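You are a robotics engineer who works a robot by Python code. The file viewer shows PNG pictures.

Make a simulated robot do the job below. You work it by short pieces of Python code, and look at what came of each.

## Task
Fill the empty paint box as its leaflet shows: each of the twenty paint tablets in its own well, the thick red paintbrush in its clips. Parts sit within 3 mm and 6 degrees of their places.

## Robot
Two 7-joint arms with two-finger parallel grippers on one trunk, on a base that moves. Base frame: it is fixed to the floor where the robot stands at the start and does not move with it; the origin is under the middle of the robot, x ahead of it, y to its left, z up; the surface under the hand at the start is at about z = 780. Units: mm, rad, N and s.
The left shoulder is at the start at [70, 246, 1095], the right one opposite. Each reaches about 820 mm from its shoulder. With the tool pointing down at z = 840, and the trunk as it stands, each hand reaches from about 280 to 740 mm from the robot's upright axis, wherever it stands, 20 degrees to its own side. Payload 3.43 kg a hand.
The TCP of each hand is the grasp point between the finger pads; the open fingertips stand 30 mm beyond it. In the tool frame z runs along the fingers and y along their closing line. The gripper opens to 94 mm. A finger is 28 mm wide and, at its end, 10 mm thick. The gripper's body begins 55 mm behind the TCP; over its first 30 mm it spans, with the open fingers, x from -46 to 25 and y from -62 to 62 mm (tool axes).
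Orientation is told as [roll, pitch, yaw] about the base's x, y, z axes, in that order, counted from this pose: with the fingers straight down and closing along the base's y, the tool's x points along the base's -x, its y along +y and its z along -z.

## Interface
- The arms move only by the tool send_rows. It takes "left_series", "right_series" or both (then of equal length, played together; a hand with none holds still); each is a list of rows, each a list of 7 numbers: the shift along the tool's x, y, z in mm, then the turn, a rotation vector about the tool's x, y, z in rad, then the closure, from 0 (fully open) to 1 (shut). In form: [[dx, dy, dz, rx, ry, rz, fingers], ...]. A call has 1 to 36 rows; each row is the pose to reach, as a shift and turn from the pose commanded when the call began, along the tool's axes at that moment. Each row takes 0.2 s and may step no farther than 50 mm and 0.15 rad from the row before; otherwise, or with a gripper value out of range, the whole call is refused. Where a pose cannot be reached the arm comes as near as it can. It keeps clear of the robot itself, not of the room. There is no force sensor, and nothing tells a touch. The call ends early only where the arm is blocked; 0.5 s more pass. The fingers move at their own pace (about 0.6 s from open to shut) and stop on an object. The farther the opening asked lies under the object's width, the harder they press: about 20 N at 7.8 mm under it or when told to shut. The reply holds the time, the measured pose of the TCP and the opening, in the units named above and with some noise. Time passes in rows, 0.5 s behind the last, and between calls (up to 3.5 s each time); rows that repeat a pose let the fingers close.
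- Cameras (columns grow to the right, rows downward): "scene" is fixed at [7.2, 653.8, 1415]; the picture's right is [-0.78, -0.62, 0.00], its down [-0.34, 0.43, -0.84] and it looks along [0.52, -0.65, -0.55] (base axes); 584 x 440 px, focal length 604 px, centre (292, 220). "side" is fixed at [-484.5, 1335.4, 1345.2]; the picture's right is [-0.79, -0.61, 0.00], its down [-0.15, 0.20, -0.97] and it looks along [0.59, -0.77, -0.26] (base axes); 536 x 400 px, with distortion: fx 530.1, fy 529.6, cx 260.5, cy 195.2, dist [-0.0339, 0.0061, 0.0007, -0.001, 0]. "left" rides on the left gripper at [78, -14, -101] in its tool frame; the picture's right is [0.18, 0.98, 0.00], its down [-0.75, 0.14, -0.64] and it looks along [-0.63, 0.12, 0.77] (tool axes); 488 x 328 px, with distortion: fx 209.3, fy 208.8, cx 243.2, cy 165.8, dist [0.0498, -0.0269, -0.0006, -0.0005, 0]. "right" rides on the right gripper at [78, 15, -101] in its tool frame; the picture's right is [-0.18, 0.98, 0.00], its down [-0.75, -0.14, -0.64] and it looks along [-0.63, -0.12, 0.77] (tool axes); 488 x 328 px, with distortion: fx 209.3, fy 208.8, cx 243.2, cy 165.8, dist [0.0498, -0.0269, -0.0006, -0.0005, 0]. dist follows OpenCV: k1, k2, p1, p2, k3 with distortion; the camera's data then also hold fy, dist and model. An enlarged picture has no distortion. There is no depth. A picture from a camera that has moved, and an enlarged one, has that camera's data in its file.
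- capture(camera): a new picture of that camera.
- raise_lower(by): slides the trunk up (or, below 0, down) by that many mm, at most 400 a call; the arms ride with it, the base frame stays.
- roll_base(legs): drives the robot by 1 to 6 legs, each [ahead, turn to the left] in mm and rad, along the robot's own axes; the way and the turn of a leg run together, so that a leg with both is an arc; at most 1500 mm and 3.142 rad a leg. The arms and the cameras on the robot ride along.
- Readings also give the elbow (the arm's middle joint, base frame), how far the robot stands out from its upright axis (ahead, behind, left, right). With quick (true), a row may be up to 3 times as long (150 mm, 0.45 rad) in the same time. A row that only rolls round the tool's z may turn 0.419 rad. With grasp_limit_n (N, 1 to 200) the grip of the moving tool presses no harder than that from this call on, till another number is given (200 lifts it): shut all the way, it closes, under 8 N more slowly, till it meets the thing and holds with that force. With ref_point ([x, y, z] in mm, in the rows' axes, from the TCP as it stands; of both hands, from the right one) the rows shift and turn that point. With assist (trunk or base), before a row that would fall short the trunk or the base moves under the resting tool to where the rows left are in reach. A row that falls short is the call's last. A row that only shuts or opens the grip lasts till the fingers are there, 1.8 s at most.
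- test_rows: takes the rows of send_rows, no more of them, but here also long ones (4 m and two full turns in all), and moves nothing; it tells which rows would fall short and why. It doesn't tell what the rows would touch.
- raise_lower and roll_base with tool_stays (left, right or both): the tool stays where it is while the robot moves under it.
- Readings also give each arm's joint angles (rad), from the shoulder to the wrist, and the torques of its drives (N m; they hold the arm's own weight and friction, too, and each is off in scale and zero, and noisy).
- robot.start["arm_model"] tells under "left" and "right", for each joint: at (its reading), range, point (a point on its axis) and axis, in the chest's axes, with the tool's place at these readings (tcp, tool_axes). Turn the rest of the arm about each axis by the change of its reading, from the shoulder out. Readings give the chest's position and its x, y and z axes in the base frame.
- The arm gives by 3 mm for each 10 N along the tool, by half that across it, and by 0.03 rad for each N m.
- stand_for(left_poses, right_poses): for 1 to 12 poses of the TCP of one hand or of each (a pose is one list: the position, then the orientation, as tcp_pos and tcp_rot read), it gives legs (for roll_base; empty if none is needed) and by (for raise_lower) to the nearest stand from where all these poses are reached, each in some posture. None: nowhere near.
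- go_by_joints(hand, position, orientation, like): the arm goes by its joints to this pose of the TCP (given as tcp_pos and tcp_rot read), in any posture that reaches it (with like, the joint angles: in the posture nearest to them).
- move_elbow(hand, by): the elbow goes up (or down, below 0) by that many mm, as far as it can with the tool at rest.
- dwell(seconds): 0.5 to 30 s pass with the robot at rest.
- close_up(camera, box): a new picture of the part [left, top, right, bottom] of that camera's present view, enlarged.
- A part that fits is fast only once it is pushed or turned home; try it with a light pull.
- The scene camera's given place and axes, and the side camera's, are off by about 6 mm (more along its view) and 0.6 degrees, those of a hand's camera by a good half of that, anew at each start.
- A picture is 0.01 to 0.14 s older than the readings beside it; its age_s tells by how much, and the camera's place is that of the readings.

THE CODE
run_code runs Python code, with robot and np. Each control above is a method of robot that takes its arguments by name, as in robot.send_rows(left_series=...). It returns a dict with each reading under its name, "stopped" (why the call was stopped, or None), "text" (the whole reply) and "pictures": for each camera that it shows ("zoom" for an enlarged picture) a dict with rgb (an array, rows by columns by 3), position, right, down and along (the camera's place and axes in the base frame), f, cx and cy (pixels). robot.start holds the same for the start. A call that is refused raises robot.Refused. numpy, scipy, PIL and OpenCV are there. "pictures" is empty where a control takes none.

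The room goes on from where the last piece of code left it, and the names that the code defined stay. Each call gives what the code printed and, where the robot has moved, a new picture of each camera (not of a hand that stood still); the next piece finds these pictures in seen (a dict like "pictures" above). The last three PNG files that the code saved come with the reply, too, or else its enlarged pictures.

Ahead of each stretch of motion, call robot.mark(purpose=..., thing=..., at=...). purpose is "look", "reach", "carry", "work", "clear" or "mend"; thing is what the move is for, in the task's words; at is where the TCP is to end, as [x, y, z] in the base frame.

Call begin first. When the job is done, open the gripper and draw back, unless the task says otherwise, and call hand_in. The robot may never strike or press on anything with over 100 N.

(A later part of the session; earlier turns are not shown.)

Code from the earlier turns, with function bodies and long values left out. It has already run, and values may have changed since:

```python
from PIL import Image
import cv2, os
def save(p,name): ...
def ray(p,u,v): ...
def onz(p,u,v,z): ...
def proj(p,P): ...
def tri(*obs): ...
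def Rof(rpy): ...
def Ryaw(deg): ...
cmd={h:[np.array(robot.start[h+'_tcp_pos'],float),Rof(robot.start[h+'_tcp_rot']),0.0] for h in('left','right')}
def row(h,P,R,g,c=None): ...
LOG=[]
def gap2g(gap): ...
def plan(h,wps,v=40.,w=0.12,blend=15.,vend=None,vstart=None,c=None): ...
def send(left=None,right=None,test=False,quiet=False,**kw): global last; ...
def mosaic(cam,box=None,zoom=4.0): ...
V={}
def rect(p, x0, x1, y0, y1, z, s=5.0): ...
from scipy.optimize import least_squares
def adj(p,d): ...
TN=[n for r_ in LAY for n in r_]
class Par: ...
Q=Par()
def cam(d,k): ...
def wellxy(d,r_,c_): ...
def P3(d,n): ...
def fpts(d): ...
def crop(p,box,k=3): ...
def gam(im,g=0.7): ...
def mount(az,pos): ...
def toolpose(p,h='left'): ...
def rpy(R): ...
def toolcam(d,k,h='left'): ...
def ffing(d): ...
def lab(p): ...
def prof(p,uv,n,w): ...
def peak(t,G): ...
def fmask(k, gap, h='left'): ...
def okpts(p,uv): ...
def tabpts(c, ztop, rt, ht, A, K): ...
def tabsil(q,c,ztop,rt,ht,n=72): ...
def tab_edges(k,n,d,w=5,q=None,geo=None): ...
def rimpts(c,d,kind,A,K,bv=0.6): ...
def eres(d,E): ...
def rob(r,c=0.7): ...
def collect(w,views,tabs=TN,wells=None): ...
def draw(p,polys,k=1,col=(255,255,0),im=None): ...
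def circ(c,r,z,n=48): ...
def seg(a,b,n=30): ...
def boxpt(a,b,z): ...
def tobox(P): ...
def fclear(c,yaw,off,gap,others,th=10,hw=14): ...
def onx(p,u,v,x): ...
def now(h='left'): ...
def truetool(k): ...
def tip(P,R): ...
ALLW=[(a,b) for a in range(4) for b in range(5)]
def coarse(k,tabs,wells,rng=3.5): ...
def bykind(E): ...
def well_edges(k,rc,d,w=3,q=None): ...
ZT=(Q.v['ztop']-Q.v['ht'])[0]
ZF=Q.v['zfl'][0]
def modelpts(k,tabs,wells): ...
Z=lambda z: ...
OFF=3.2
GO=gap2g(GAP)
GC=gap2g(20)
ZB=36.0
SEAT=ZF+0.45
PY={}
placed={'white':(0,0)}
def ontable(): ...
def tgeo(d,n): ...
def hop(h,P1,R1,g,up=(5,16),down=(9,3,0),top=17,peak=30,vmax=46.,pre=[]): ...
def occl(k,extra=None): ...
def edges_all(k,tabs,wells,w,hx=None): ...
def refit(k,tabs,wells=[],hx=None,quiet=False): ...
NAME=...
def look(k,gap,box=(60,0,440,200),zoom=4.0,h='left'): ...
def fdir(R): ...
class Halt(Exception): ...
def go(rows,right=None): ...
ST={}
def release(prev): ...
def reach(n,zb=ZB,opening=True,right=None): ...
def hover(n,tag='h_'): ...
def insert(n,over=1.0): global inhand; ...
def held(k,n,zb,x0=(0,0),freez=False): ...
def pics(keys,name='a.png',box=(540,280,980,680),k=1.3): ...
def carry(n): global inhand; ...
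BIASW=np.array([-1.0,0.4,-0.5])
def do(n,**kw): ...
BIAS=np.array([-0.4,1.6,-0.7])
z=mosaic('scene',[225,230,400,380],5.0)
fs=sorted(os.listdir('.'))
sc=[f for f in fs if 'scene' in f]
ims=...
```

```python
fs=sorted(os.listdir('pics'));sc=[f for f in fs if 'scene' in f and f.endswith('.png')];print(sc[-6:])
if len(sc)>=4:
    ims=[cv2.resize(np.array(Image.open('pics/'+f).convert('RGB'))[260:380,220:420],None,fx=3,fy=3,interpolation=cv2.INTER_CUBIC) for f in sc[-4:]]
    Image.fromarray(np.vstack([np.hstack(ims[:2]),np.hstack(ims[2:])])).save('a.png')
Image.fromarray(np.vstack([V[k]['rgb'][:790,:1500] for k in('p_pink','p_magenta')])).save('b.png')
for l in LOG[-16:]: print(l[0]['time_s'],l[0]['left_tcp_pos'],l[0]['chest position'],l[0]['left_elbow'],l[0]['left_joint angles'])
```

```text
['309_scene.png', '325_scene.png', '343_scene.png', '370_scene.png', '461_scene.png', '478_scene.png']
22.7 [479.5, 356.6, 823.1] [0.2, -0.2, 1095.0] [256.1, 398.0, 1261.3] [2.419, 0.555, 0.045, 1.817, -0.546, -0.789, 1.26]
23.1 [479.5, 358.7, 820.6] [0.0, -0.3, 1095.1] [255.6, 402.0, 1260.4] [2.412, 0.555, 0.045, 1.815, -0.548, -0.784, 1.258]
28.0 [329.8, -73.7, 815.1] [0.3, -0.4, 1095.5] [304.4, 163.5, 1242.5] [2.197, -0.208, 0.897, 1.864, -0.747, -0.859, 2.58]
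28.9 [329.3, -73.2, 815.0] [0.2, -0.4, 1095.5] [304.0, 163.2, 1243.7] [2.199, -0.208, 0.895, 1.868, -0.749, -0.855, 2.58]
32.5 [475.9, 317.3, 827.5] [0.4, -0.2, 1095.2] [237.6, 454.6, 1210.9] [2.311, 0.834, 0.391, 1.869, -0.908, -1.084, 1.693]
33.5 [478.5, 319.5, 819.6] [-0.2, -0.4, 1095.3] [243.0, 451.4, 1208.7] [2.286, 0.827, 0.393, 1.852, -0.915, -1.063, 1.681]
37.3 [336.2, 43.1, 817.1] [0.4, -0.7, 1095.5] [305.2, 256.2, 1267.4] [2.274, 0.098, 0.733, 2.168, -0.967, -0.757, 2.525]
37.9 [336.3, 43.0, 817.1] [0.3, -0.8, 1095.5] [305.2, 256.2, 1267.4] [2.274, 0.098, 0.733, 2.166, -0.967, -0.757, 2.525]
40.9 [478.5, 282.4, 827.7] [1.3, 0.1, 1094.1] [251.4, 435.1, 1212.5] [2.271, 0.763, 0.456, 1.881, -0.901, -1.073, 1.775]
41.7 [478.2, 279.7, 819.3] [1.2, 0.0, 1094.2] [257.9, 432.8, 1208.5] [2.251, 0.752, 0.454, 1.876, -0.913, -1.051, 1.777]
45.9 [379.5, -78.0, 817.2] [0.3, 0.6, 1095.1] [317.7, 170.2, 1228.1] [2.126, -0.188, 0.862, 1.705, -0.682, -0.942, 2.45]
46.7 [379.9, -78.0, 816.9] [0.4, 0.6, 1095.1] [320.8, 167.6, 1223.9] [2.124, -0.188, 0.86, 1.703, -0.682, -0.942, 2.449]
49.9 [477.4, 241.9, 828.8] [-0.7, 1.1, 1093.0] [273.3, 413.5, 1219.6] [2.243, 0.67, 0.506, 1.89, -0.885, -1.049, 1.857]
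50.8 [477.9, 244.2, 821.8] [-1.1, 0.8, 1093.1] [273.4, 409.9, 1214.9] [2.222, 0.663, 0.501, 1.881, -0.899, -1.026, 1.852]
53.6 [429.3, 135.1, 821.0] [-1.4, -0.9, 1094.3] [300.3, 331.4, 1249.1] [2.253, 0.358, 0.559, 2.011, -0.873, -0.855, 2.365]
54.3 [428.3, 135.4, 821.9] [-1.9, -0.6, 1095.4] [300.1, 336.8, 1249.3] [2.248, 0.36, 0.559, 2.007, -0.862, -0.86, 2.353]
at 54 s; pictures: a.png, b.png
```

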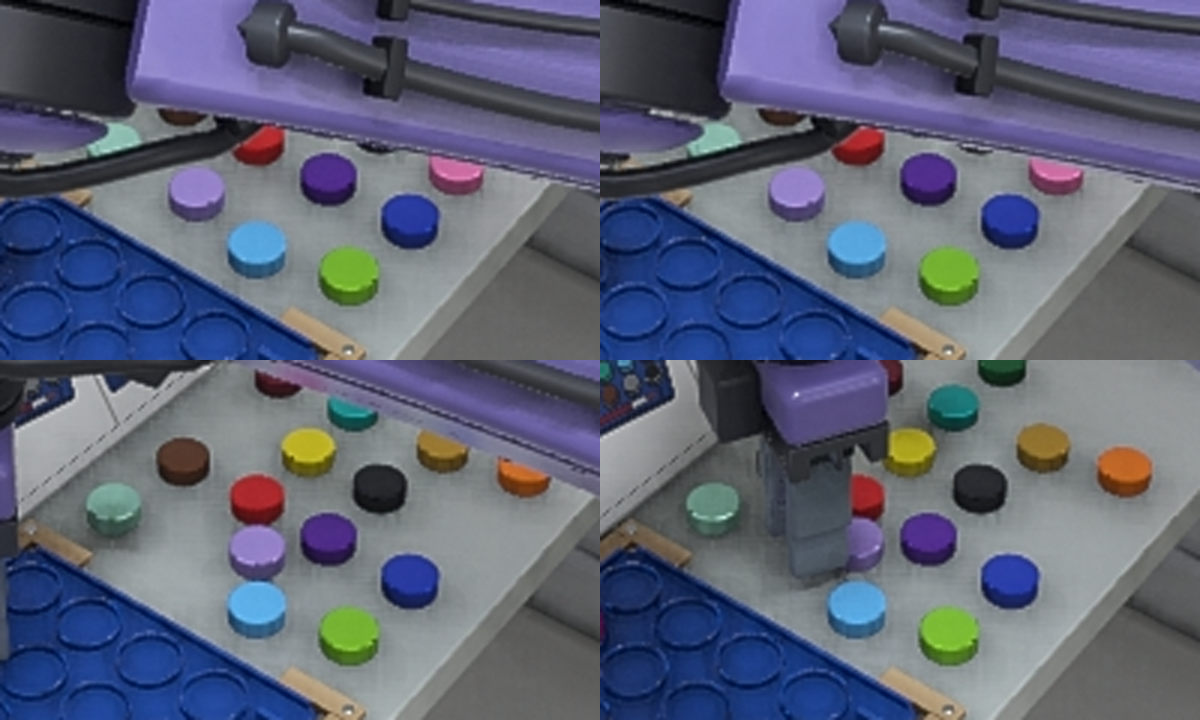

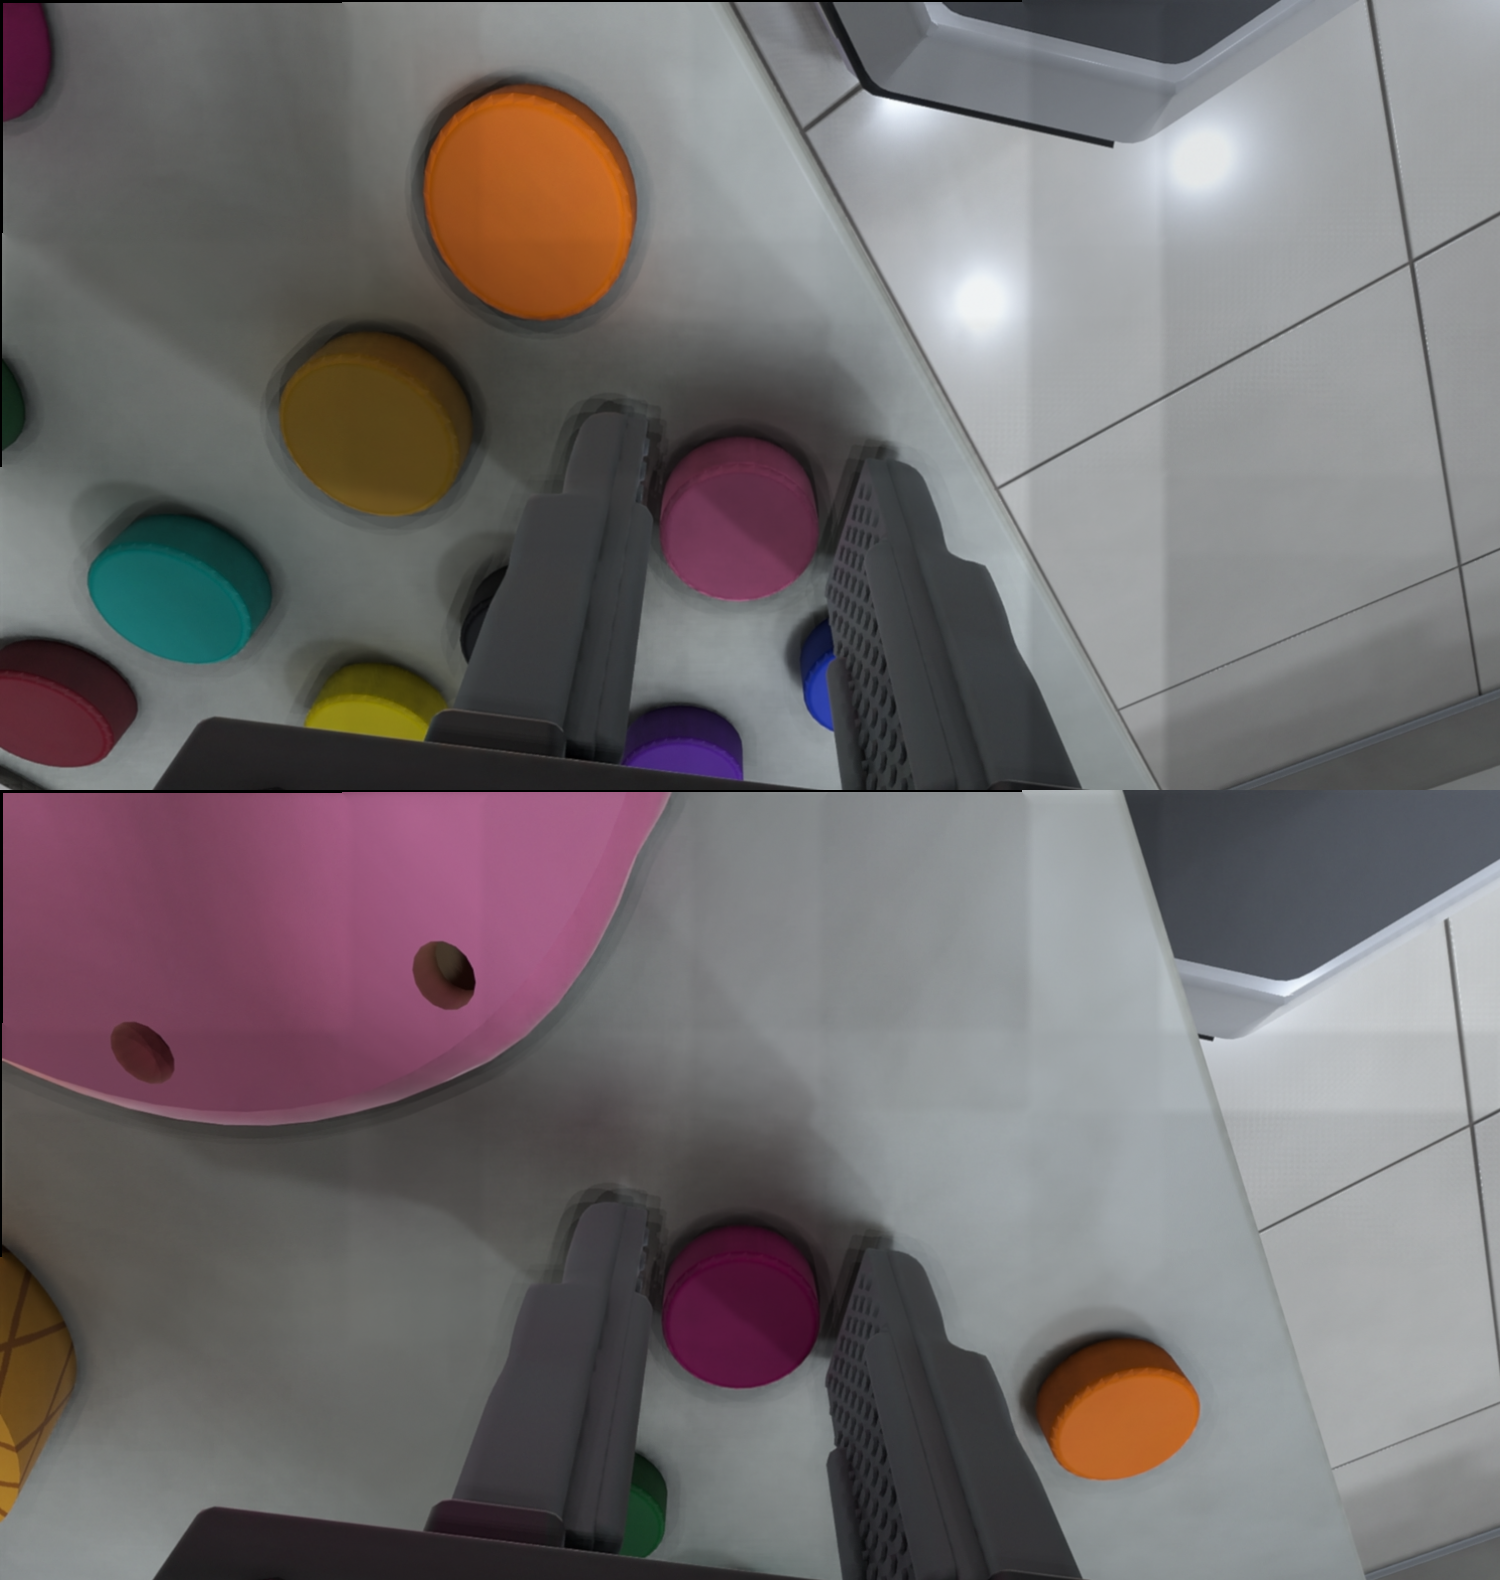

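```python
sv=[c for c in cmd['left']]
for i0,i1 in((-11,-10),(-7,-6)):
    cmd['left']=LOG[i0][1]['left'];tgt=LOG[i1][1]['left']
    rows=hop('left',tgt[0],tgt[1],GO,up=(6,17));print(np.array([q[0] for q in rows]).round(0).tolist())
cmd['left']=sv
V['sceneX']=z
def locate(k,n,c0,rng=3.,quiet=False):
    """xy of a tablet on the table in view k"""
    q=cam(Q.v,k);zt,rt,ht=Q.v['ztop'][0],Q.v['rt'][0],Q.v['ht'][0];c=np.array(c0,float)
    for w in(14,8,4,3):
        e=tab_edges(k,n,Q.v,w,q=q,geo=(c,zt,rt,ht))
        if not e or len(e['A'])<12: return None
        o=least_squares(lambda y:rob(((proj(q,tabpts(y,zt,rt,ht,e['A'],e['K']))-e['x'])*e['nn']).sum(1),max(0.7,w/4)),c);c=o.x
    return c,int((np.abs(o.fun)<0.6).sum())
others=[n for n in ontable() if n!='lavender']
P,R=refit('X1',others,ALLW)
c=onz(cam(Q.v,'X1'),795,372,Q.v['ztop'][0])[:2];lv=locate('X1','lavender',c);print('lavender',lv,'tip z',tip(P,R)[2],P)
for n in others:
    a=locate('sceneX',n,Q.v[n]);b=locate('X1',n,Q.v[n]);print(n,a and (a[0]-Q.v[n],a[1]),b and (b[0]-Q.v[n],b[1]))
rest=[Q.v[m] for m in others]
for y in range(-60,106,5): print(y,[round(float(fclear(lv[0],y,o_,g_,rest,th=10.5)),1) for o_,g_ in((3.2,36),(3.2,33),(2.2,33),(5,33))])
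```

```text
[[480.0, 319.0, 826.0], [480.0, 319.0, 837.0], [473.0, 306.0, 843.0], [457.0, 276.0, 846.0], [437.0, 236.0, 849.0], [416.0, 196.0, 850.0], [396.0, 156.0, 849.0], [375.0, 116.0, 848.0], [355.0, 76.0, 845.0], [342.0, 51.0, 842.0], [338.0, 42.0, 835.0], [338.0, 42.0, 827.0], [338.0, 42.0, 821.0], [338.0, 42.0, 818.0]]
[[479.0, 280.0, 827.0], [479.0, 280.0, 838.0], [475.0, 268.0, 843.0], [467.0, 237.0, 846.0], [456.0, 196.0, 849.0], [445.0, 156.0, 850.0], [434.0, 116.0, 851.0], [423.0, 76.0, 850.0], [412.0, 36.0, 849.0], [401.0, -4.0, 847.0], [390.0, -44.0, 845.0], [383.0, -70.0, 841.0], [381.0, -78.0, 835.0], [381.0, -78.0, 827.0], [381.0, -78.0, 821.0], [381.0, -78.0, 818.0]]
   X1 n 448 med 0.33 v [ 0.63  0.65 -0.74 -1.44 -0.03 -0.37] true-cmd [-1.59  1.06  8.39]
lavender (array([412.18, 116.65]), 40) tip z 791.0080643527918 [428.1  136.51 821.01]
yellow (array([ 0.03, -0.13]), 62) None
orange (array([-0.12, -0.08]), 45) None
red (array([0.07, 0.1 ]), 31) (array([0.03, 0.03]), 69)
maroon (array([0.17, 0.1 ]), 34) None
purple (array([-0.02,  0.01]), 72) (array([-0.03,  0.  ]), 61)
lime (array([-0.02,  0.01]), 72) (array([ 0.03, -0.04]), 68)
dkgreen (array([ 0.06, -0.04]), 71) None
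teal (array([ 0.03, -0.11]), 72) None
ltblue (array([-0.  , -0.02]), 72) (array([-0.04, -0.05]), 47)
dkblue (array([-0.04,  0.02]), 72) (array([0.02, 0.02]), 30)
mint (array([0.04, 0.01]), 72) (array([-0.04, -0.01]), 47)
ochre (array([ 0.01, -0.01]), 72) None
brown (array([-0.12, -1.37]), 14) (array([ 0.  , -0.03]), 56)
grey (array([-0.02, -0.14]), 62) None
black (array([-0.07,  0.07]), 72) None
-60 [-6.9, -5.4, -5.4, -5.4]
-55 [-6.3, -4.8, -4.8, -4.8]
-50 [-5.9, -4.4, -4.4, -4.4]
-45 [-5.8, -4.3, -4.3, -4.3]
-40 [-6.0, -4.5, -4.5, -4.5]
-35 [-6.5, -5.0, -5.0, -5.0]
-30 [-7.3, -5.8, -5.8, -5.8]
-25 [-8.3, -6.8, -6.8, -6.8]
-20 [-9.6, -8.1, -8.1, -8.1]
-15 [-10.6, -9.3, -8.8, -9.6]
-10 [-9.4, -8.8, -8.0, -10.3]
-5 [-7.1, -7.0, -6.0, -8.8]
0 [-5.5, -5.5, -6.5, -6.5]
5 [-7.9, -7.7, -8.7, -6.0]
10 [-10.2, -9.4, -10.2, -7.9]
15 [-11.3, -9.9, -10.0, -9.2]
20 [-10.6, -9.1, -9.1, -9.1]
25 [-9.9, -8.4, -8.4, -8.4]
30 [-9.5, -8.0, -8.0, -8.0]
35 [-9.4, -7.9, -7.9, -7.9]
40 [-9.5, -8.0, -8.0, -8.0]
45 [-9.8, -8.3, -8.3, -8.3]
50 [-10.4, -8.9, -8.9, -8.9]
55 [-11.2, -9.7, -9.7, -9.7]
60 [-12.3, -10.8, -10.8, -10.8]
65 [-13.6, -12.1, -12.1, -12.1]
70 [-12.5, -12.5, -11.5, -13.6]
75 [-10.2, -10.2, -9.2, -12.0]
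80 [-8.0, -8.0, -7.0, -9.8]
85 [-6.1, -6.1, -5.1, -7.9]
90 [-5.8, -5.8, -4.8, -7.6]
95 [-8.2, -8.0, -7.0, -9.7]
100 [-10.2, -9.3, -8.5, -10.2]
105 [-10.3, -8.8, -8.7, -8.9]
at 54 s; pictures: none, as the robot has not moved
```

```python
Q.v['lavender']=lv[0];inhand=None
for y in(85,88,90,92,95): print(y,[round(float(fclear(lv[0],y,o_,34,rest,th=10.5)),1) for o_ in(-3.5,-4,-4.5,-5,-5.5)])
OFFS={n:OFF for n in TN};WY={n:45 for n in TN}
PY['lavender']=90;OFFS['lavender']=-4.7;WY['lavender']=90
R1=Ryaw(90);goal=np.r_[lv[0]-OFFS['lavender']*fdir(R1),ZT+ZB]
robot.mark(purpose='mend',thing='lavender paint tablet',at=goal.round(1).tolist())
P0,Ra,_=cmd['left'];top=goal-BIAS+Z(10);g0=cmd['left'][2];G34=gap2g(34)
rows=[(np.r_[P0[:2],822],Ra,g0),(np.r_[P0[:2],831],Ra,g0)]
for s_ in(0.15,0.4,0.65,0.88,1.0):
    rows.append((np.r_[P0[:2]+(top[:2]-P0[:2])*s_,834-(834-top[2])*s_**2],Ryaw(60+30*s_),G34))
r=go(rows)
k='p_lavender';look(k,r['left_finger_gap']);P,R=refit(k,others,ALLW)
lv=locate(k,'lavender',lv[0]);print(lv,r['left_joint angles']);save(V[k],'a.png')
```

```text
85 [0.6, 0.9, 0.4, -0.1, -0.6]
88 [1.7, 2.2, 1.7, 1.2, 0.7]
90 [0.9, 1.4, 1.9, 2.2, 1.7]
92 [-0.0, 0.5, 1.0, 1.5, 2.0]
95 [-1.4, -1.0, -0.5, 0.0, 0.5]
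   p_lavender n 471 med 0.28 v [ 0.6   0.08 -0.65 -0.97  1.95  0.25] true-cmd [-1.09  1.88 -0.1 ]
(array([412.86, 116.78]), 53) [2.384, 0.157, 0.466, 2.066, -0.665, -0.675, 2.749]
at 56 s; pictures: scene, left, side, a.png
```

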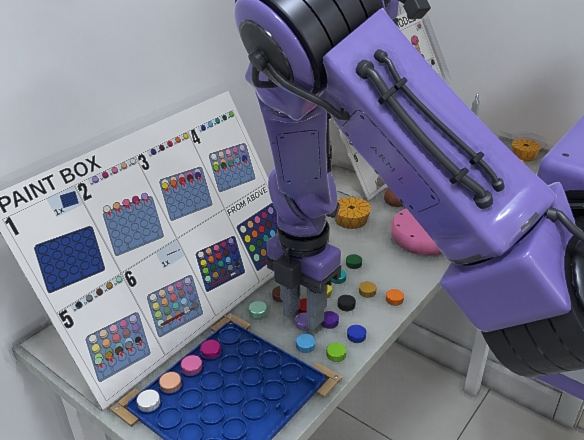

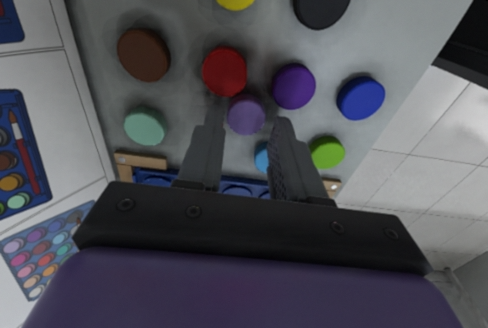

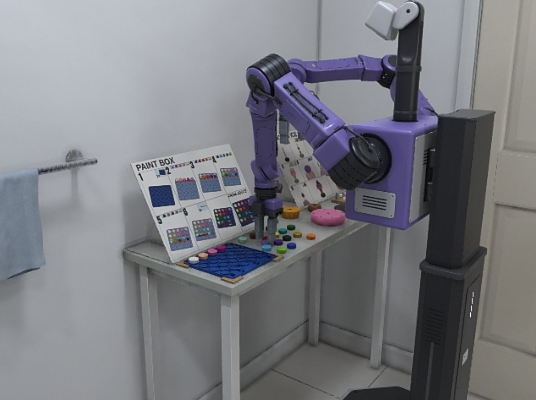

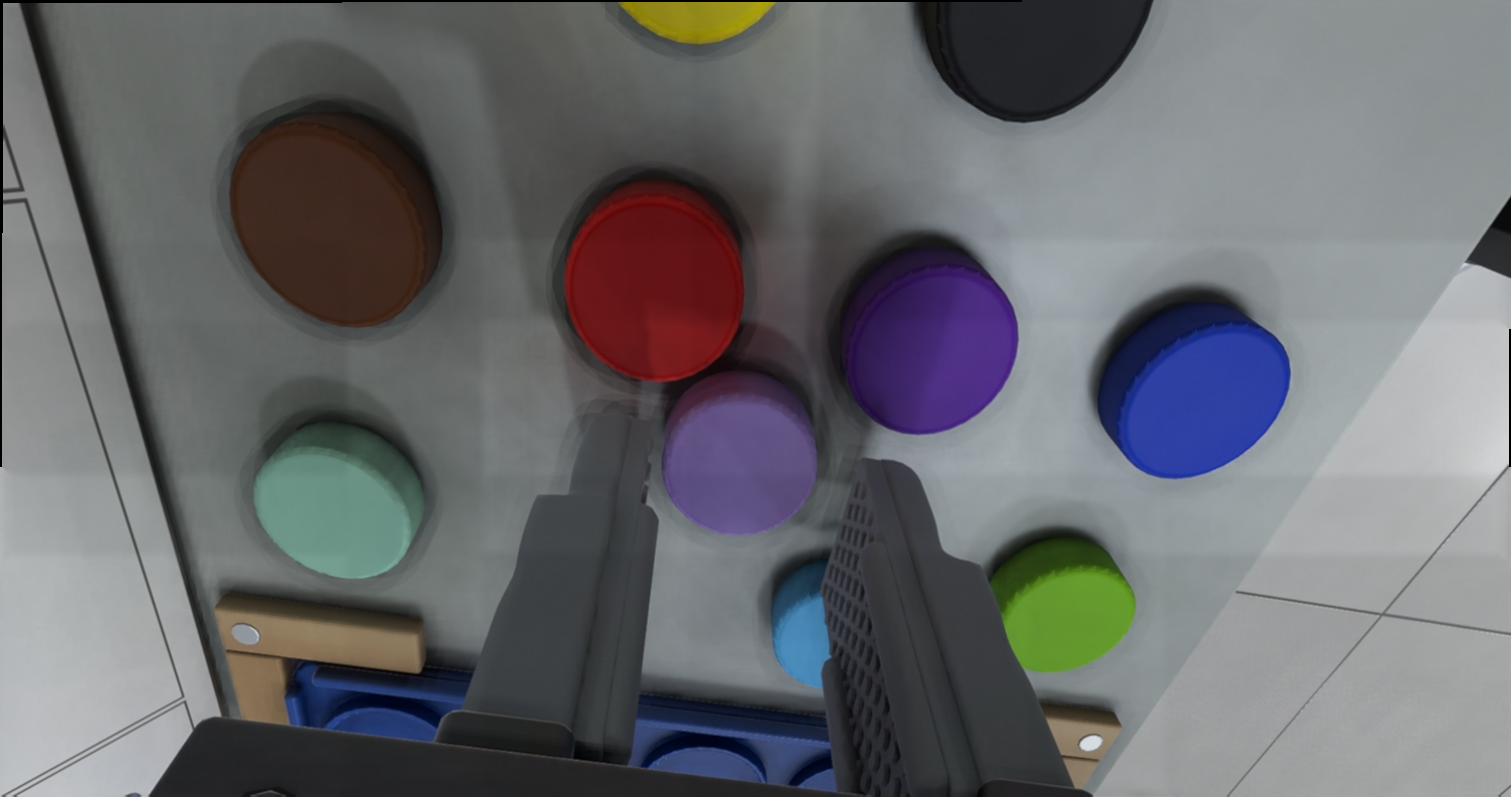

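```python
PEAK=42;ZBS={n:ZB for n in TN}
def survey(n):
    k='p_'+n;look(k,last['left_finger_gap']);P,R=refit(k,ontable(),ALLW if len(ontable())<7 else [])
    dev=P-cmd['left'][0]-BIAS
    if np.abs(dev).max()>2.6 or V[k]['med']>0.45: raise Halt('hand not where expected %s'%dev)
    for m in ontable():
        if np.linalg.norm(Q.v[m]-Q.v[n])<62:
            a=locate(k,m,Q.v[m])
            if m==n and (a is None or a[1]<22 or np.linalg.norm(a[0]-Q.v[m])>1.0): raise Halt('target moved %s'%str(a))
            if a and a[1]>=20 and np.linalg.norm(a[0]-Q.v[m])>1.2: raise Halt('neighbour moved %s %s'%(m,a))
    ST[n]=dict(P=P,R=R)
def reach(n,right=None):
    R1=Ryaw(PY[n]);goal=np.r_[Q.v[n]-OFFS[n]*fdir(R1),ZT+ZBS[n]]
    robot.mark(purpose='reach',thing=NAME[n]+' paint tablet',at=goal.round(1).tolist())
    P0,Ra,_=cmd['left']
    rows=hop('left',goal-BIAS+Z(10),R1,GO,up=(7,19),down=(3,0),top=12,peak=PEAK,pre=[(P0,Ra,GO)])
    go(rows,right);survey(n)
def grasp(n):
    global inhand
    s=ST[n];P,R=s['P'],s['R'];P0,Ra,g=cmd['left'];want=np.array([-OFFS[n],0,ZBS[n]])
    dl=np.r_[Q.v[n],ZT]-(P+R@want);print('  ',n,'down by',dl)
    r=go([(P0+dl*[1,1,0.35],Ra,g),(P0+dl,Ra,g),(P0+dl,Ra,GC)])
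    if not 25.3<r['left_finger_gap']<28: raise Halt('gap %s'%r['left_finger_gap'])
    k='g_'+n;look(k,r['left_finger_gap']);inhand=n;x=want.copy();x[1]=-0.28
    Q.add('v'+k,np.zeros(6),[0.9]*3+[2.5]*3)
    try:
        P2,R2=refit(k,ontable(),ALLW if len(ontable())<7 else [])
        if V[k]['n']>90 and V[k]['med']<0.4:
            zz=P2[2]-ZT
            if abs(zz-x[2])>1.8: raise Halt('grip height %s'%zz)
            x[2]=0.7*zz+0.3*x[2]
    except ValueError: Q.v['v'+k][:]=0
    x,B,e=held(k,n,x[2],x[:2]);s['h']=x
    if abs(x[0]-want[0])>1.6: raise Halt('grip offset')
def carry(n):
    x=ST[n]['h'];i=TN.index(n);W=wellxy(Q.v,i//5,i%5);R1=Ryaw(WY[n]);hov=np.r_[W,ZF+8.0]-R1@x
    robot.mark(purpose='carry',thing=NAME[n]+' paint tablet',at=(hov-Z(7.5)).round(1).tolist())
    go(hop('left',hov-BIASW,R1,GC,up=(6,20),down=(3,0),top=12,peak=PEAK))
    return hover(n)
def do(n,over=1.0,**kw):
    print(n);reach(n,**kw);grasp(n);carry(n);insert(n,over)
Q.v['lavender']=lv[0];ST['lavender']=dict(P=P,R=R)
robot.mark(purpose='reach',thing='lavender paint tablet',at=goal.round(1).tolist())
grasp('lavender');carry('lavender');insert('lavender');pics(['g_lavender','h_lavender','s_lavender'])
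```

```text
lavender down by [  1.56  -0.2  -10.6 ]
   g_lavender n 449 med 0.29 v [ 0.16 -0.55 -0.54 -1.3   2.74  0.92] true-cmd [ 0.24  1.77 -0.41]
   g_lavender held [ 4.63 -0.31 35.79] n 43 med 0.49
   h_lavender n 246 med 0.26 v [ 1.62 -0.69 -0.56 -0.69 -0.62  2.17] true-cmd [-2.5   1.12 -0.29]
   h_lavender held [ 4.83 -0.31 35.79] n 41 med 0.33
   lavender to well [ 1.75 -0.56 -7.75] t 59.4
   s_lavender n 219 med 0.27 v [ 2.04  0.45  0.02 -0.7   0.57  1.22] true-cmd [-2.58  0.5   0.39]
   lavender seated: off [-0.02 -0.59 -0.32] t 60.2
at 60 s; pictures: scene, left, side, a.png
```

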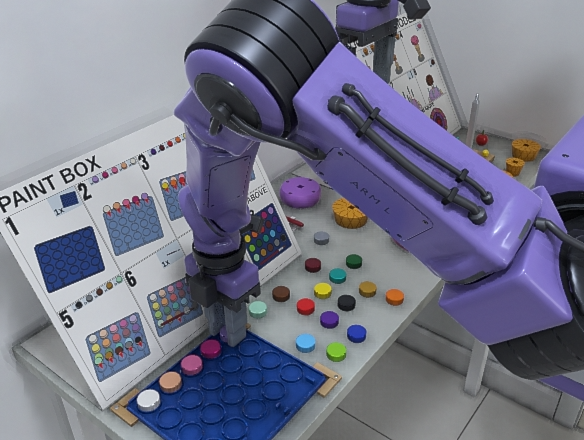

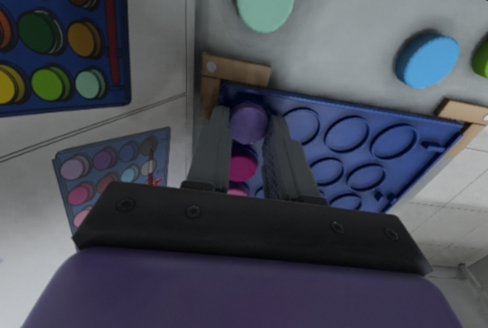

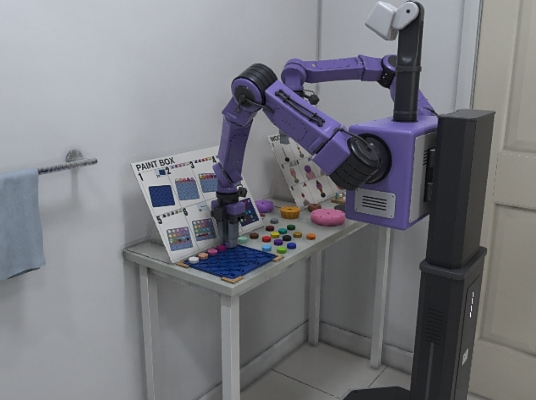

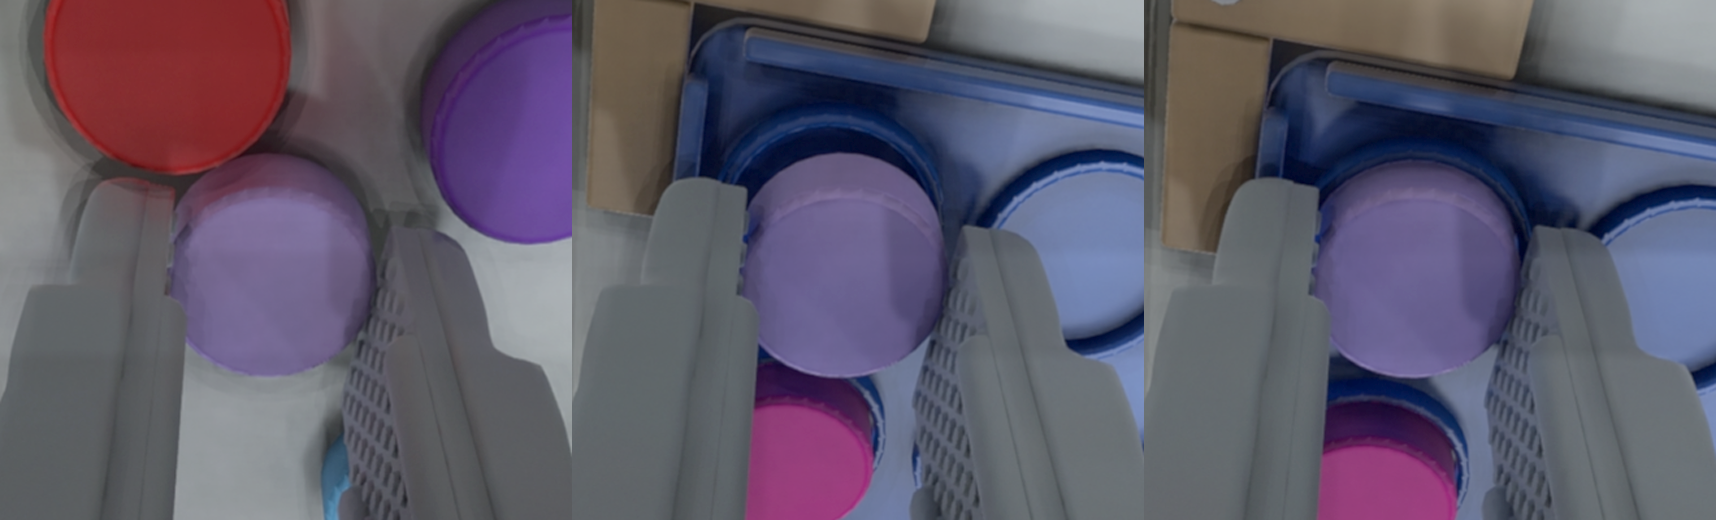

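```python
for n in('yellow','orange'): do(n)
pics(['g_yellow','s_yellow','g_orange','s_orange'],k=1.0)
```

```text
yellow
   p_yellow n 441 med 0.23 v [-0.18  0.51  0.15  0.04  1.72  0.9 ] true-cmd [-0.94  0.15  0.09]
   yellow down by [  0.62   1.59 -10.77]
   g_yellow n 353 med 0.28 v [ 0.63 -0.61 -0.09 -0.15 -0.13  1.35] true-cmd [-0.37  0.46  0.72]
   g_yellow held [-2.15 -0.06 36.46] n 44 med 0.52
   h_yellow n 319 med 0.17 v [ 1.36 -1.07 -0.27  0.26  1.84  0.26] true-cmd [-1.56  1.51  0.04]
   h_yellow held [-2.11 -0.03 36.46] n 38 med 0.23
   yellow to well [ 0.82 -1.12 -8.08] t 67.9
   s_yellow n 308 med 0.19 v [ 1.38 -0.5  -1.28 -0.17  2.32 -1.33] true-cmd [-1.29  1.01  3.05]
   yellow seated: off [ 0.45 -0.42  2.02] t 69.1
Traceback (most recent call last):
  File "code45", line 2, in <module>
    for n in('yellow','orange'): do(n)
                                 ~~^^^
  File "code44", line 42, in do
    print(n);reach(n,**kw);grasp(n);carry(n);insert(n,over)
                                             ~~~~~~^^^^^^^^
  File "code34", line 63, in insert
    if d_[2]>max(0,-over)+1.0 or np.linalg.norm(d_[:2])>1.2: raise Halt('not seated')
                                                             ^^^^^^^^^^^^^^^^^^^^^^^^
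Halt: not seated
at 69 s; pictures: scene, left, side, 606_zoom.png, 607_zoom.png, 608_zoom.png
```

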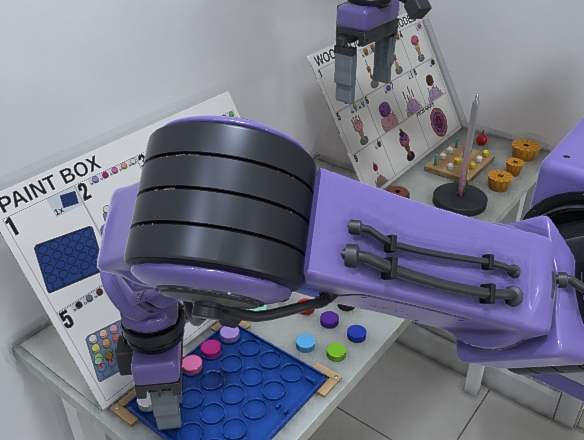

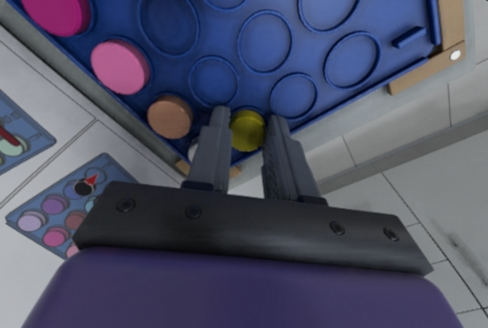

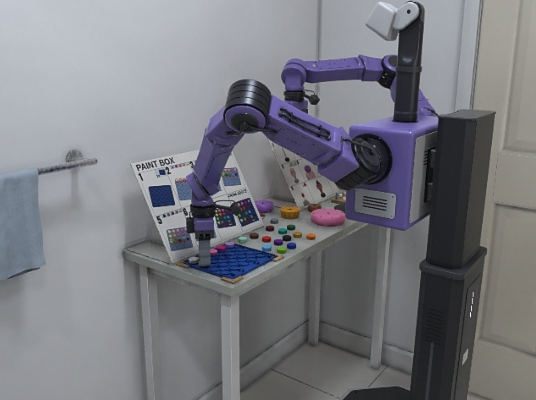

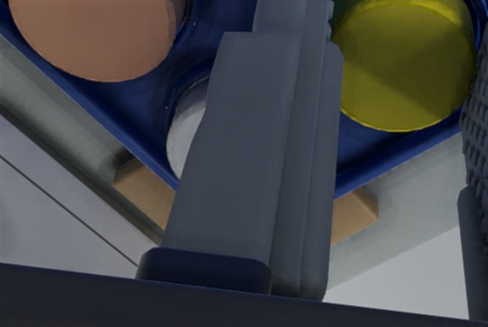

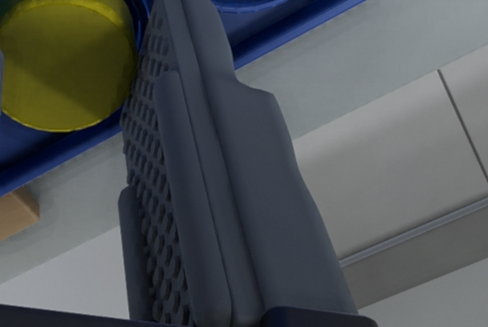

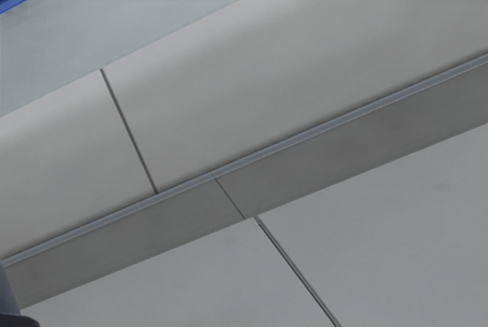

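```python
pics(['h_yellow','s_yellow'],box=(580,340,920,680),k=2.6)
z=robot.close_up(camera='scene',box=[115,366,213,440])['pictures']['zoom'];save(crop(z,[0,0,584,440],2),'b.png')
P,R=truetool('s_yellow')
for m in('white','peach'):
    print(m,R.T@(np.r_[wellxy(Q.v,*placed[m]),SEAT+11.15]-P))
held('s_yellow','yellow',36.46,(-2.1,-0.1));print(last['left_finger_gap'],last['left_joint torques'],LOG[-2][0]['left_joint torques'])
```

```text
white [-28.94 -26.29  27.3 ]
peach [ -2.05 -53.13  27.19]
   s_yellow held [-2.1  -0.26 36.46] n 33 med 0.28
26.5 [9.75, -7.09, 4.27, -1.9, -0.2, 0.43, 0.02] [11.84, -6.85, 4.98, -2.22, -0.28, 0.09, 0.01]
at 69 s; pictures: a.png, b.png
```

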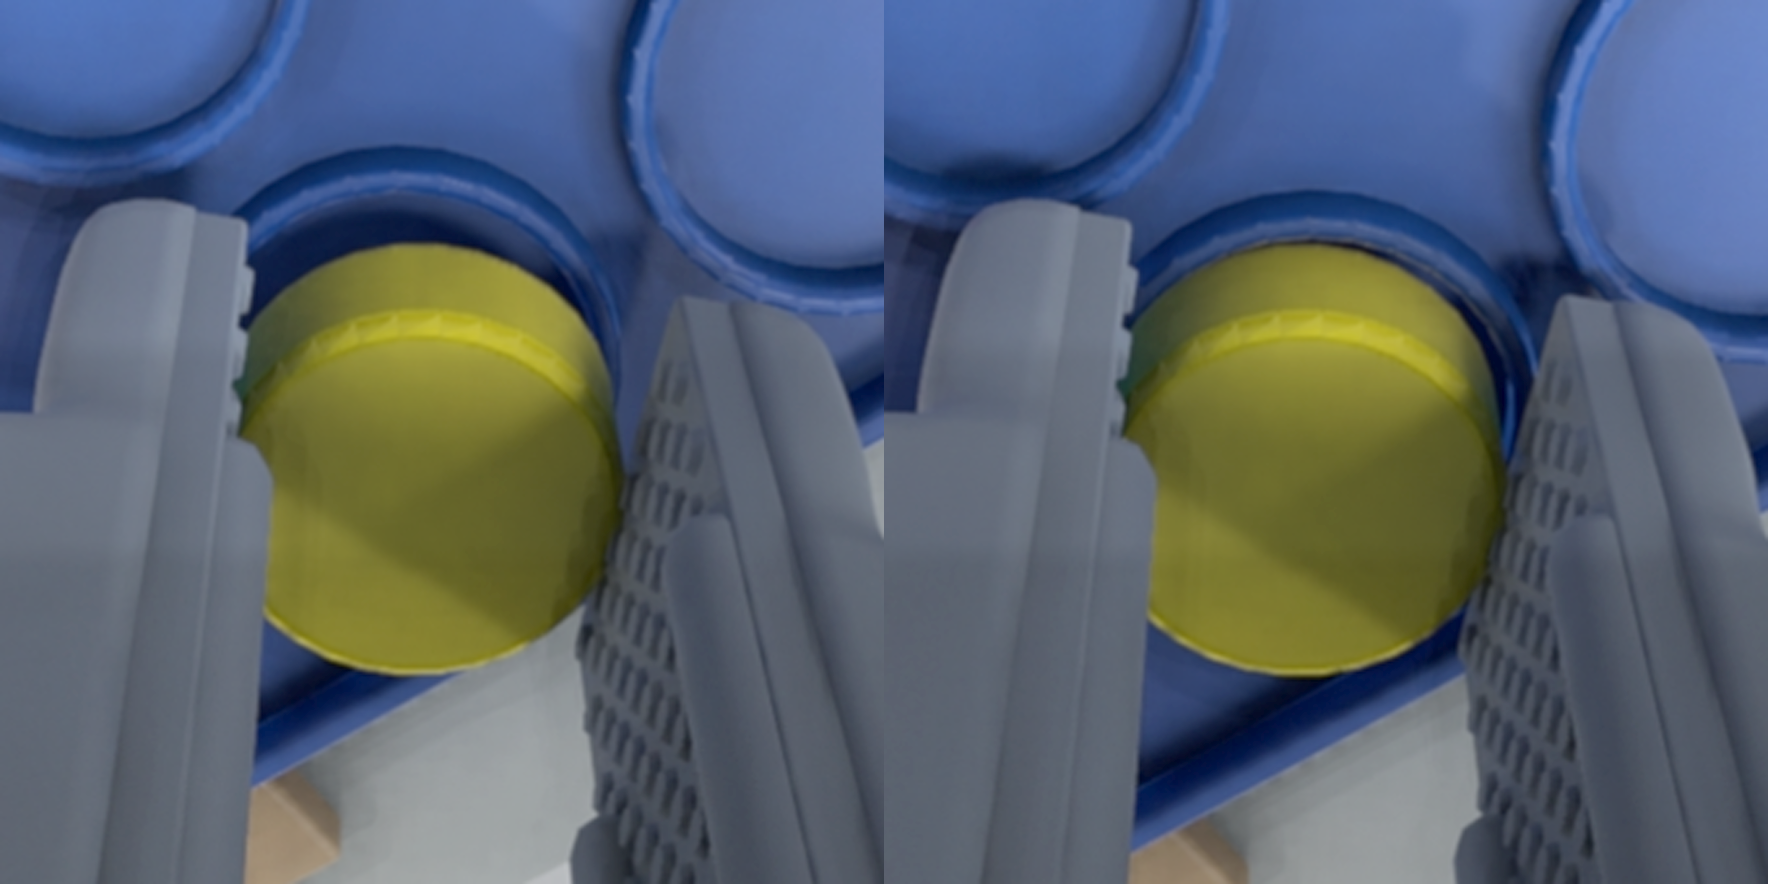

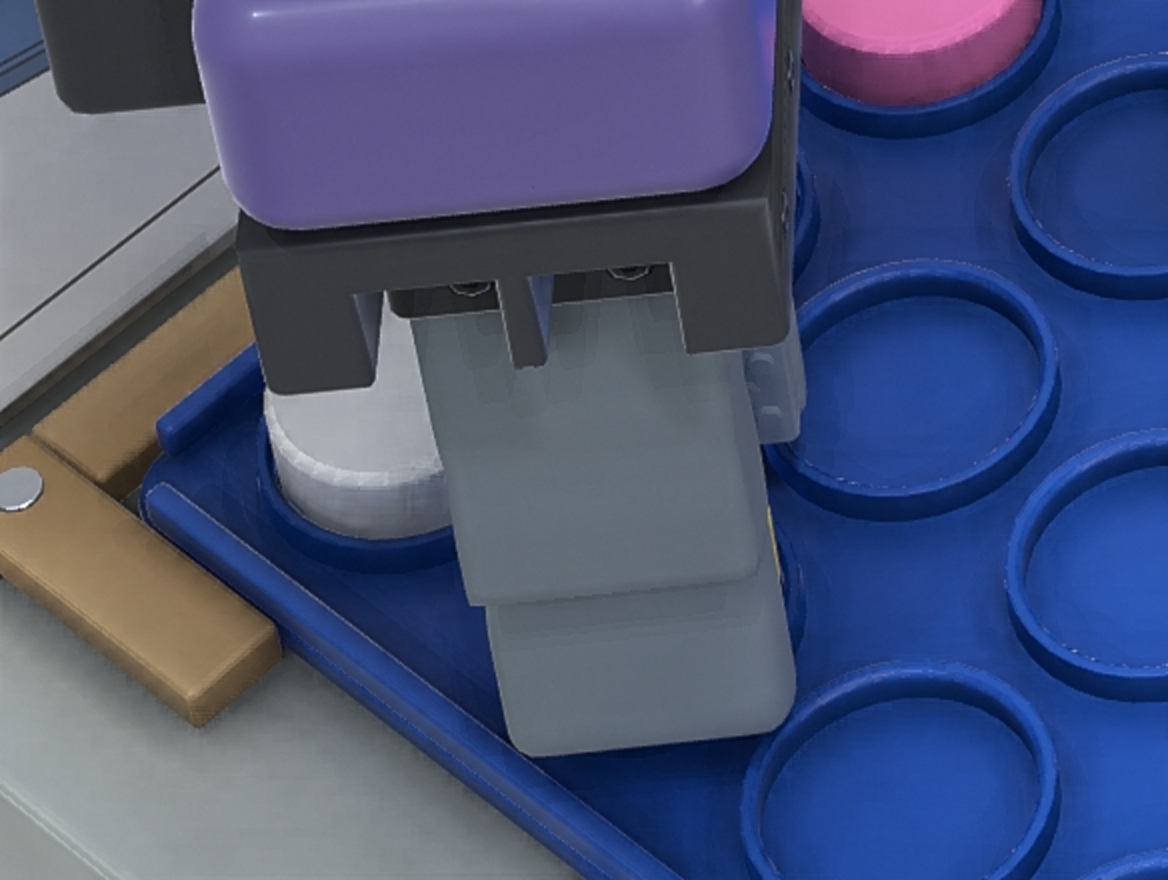

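```python
def check(n,tag='s_'):
    s=ST[n];i=TN.index(n);W=wellxy(Q.v,i//5,i%5);k=tag+n
    look(k,last['left_finger_gap']);P,R=refit(k,list(placed),ALLW,hx=s['h2'])
    d_=P+R@s['h2']-np.r_[W,SEAT];print('  ',n,'seated: off',d_,'t',last['time_s']);return d_
def ease(n,d_):
    P0,Ra,_=cmd['left'];v=-d_[:2];v=v*(1+0.25/max(np.linalg.norm(v),0.1))
    go([(P0+np.r_[v,2.0],Ra,GC),(P0+np.r_[v,0],Ra,GC)]);return check(n,'t_')
robot.mark(purpose='work',thing='yellow paint tablet',at=(cmd['left'][0]+BIASW+Z(1)).round(1).tolist())
d_=ease('yellow',np.array([0.45,-0.42,2.0]));pics(['s_yellow','t_yellow'],box=(580,340,920,680),k=2.0)
```

```text
t_yellow n 300 med 0.2 v [ 0.66 -0.31 -0.74 -0.75 -0.37 -1.61] true-cmd [-0.96  1.03  0.28]
   yellow seated: off [ 0.1   0.19 -0.75] t 70.0
at 70 s; pictures: scene, side, a.png
```

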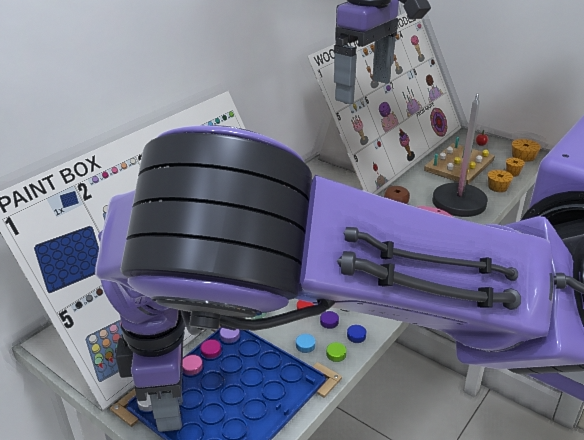

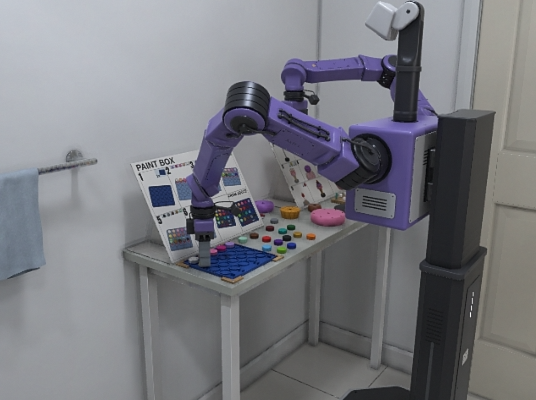

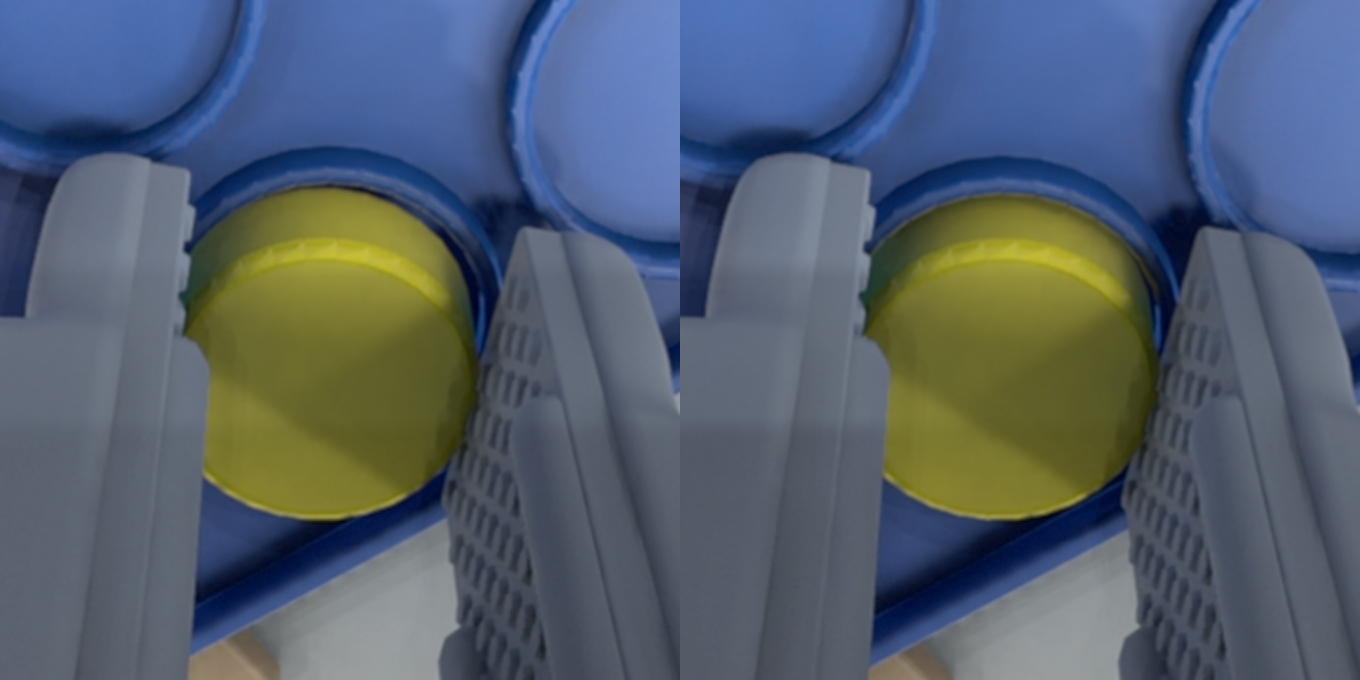

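```python
placed['yellow']=(1,0);inhand=None
for n in TN[6:]: OFFS[n]=3.5
def held(k,n,zb,x0=(0,0),freez=False):
    P,R=truetool(k);q=cam(Q.v,k);p=V[k];rt,ht=Q.v['rt'][0],Q.v['ht'][0]
    m0=p['mask'];p['mask']=fmask(k,29.);x=np.array([x0[0],-0.28,zb],float)
    def geo(x):
        B=P+R@x;return B[:2],B[2]+ht,rt,ht
    for w in(8,4,3):
        e=tab_edges(k,'white' if n in('dkblue','ltblue','purple','brown','maroon','dkgreen') else n,Q.v,w,q=q,geo=geo(x))
        def fr(y):
            return np.r_[rob(((proj(q,tabpts(*geo(np.r_[y,zb]),e['A'],e['K']))-e['x'])*e['nn']).sum(1),2.0 if w>5 else 1.2),(y[1]+0.28)/0.04]
        o=least_squares(fr,x[:2]);x=np.r_[o.x,zb]
    p['mask']=m0
    print('  ',k,'held',x,'n',len(e['A']),'med',round(float(np.median(np.abs(o.fun))),2))
    return x,P+R@x,e
FF=np.array([0.0,0.3,0])
def insert(n,over=0.8):
    global inhand
    s=ST[n];dl=s['dl']+FF;P0,Ra,_=cmd['left'];i=TN.index(n);rc=(i//5,i%5)
    if np.linalg.norm(dl[:2])>3.5: raise Halt('far off')
    z=dl[2]
    go([(P0+dl*[1,1,0]+Z(min(0,z+6.3)),Ra,GC),(P0+dl*[1,1,0]+Z(z+3.6),Ra,GC),(P0+dl*[1,1,0]+Z(z-over),Ra,GC)])
    d_=check(n);lim=max(0,-over)+0.9
    if lim<d_[2]<4.6 and 0.35<np.linalg.norm(d_[:2])<1.6: d_=ease(n,d_)
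    if d_[2]>lim or np.linalg.norm(d_[:2])>1.2: raise Halt('not seated')
    placed[n]=rc;inhand=None
def do(n,over=0.8,**kw):
    print(n);reach(n,**kw);grasp(n);carry(n);insert(n,over)
BIAS=np.array([-0.6,1.2,-0.4]);BIASW=np.array([-1.3,0.8,-0.3])
for n in('orange','red'): do(n)
pics(['g_orange','s_orange','g_red','s_red'],k=1.0)
```

```text
orange
   p_orange n 127 med 0.25 v [ 0.65  0.15  0.36 -0.14  0.51  3.95] true-cmd [-0.68  1.53 -0.46]
   orange down by [ 0.25 -0.41 -9.94]
   g_orange n 30 med 0.42 v [ 0.32 -0.66  0.4   0.62  0.73  0.54] true-cmd [-0.55  1.71 -0.83]
   g_orange held [-3.48 -0.27 36.  ] n 45 med 0.39
   h_orange n 415 med 0.2 v [ 0.22 -1.46 -0.09 -2.02  1.67 -0.32] true-cmd [-0.72  1.27  0.68]
   h_orange held [-3.51 -0.26 36.  ] n 44 med 0.66
   orange to well [-0.51 -0.59 -8.53] t 78.3
   s_orange n 395 med 0.19 v [ 0.17 -0.51 -1.11 -1.95  0.56 -0.23] true-cmd [-1.01  1.14  1.03]
   orange seated: off [-0.3   0.19 -0.45] t 79.2
red
   p_red n 524 med 0.24 v [ 1.08 -0.19 -0.39 -0.35  1.02  0.36] true-cmd [-0.77  1.6  -0.45]
   red down by [ 0.19 -0.37 -9.95]
   g_red n 433 med 0.27 v [ 0.47 -0.24  0.01 -0.99  0.01  0.47] true-cmd [-0.57  1.62 -0.26]
   g_red held [-3.43 -0.23 36.13] n 45 med 0.27
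   h_red n 466 med 0.18 v [ 0.31 -0.38 -0.75 -2.35  1.88 -0.98] true-cmd [-1.22  1.28 -0.56]
   h_red held [-3.38 -0.23 36.13] n 45 med 0.5
   red to well [-0.04 -0.53 -7.3 ] t 86.4
   s_red n 454 med 0.2 v [ 0.28 -0.6  -0.27 -1.96 -0.91 -0.42] true-cmd [-1.22  1.23  0.25]
   red seated: off [0.02 0.26 0.01] t 87.3
at 87 s; pictures: scene, left, side, a.png
```

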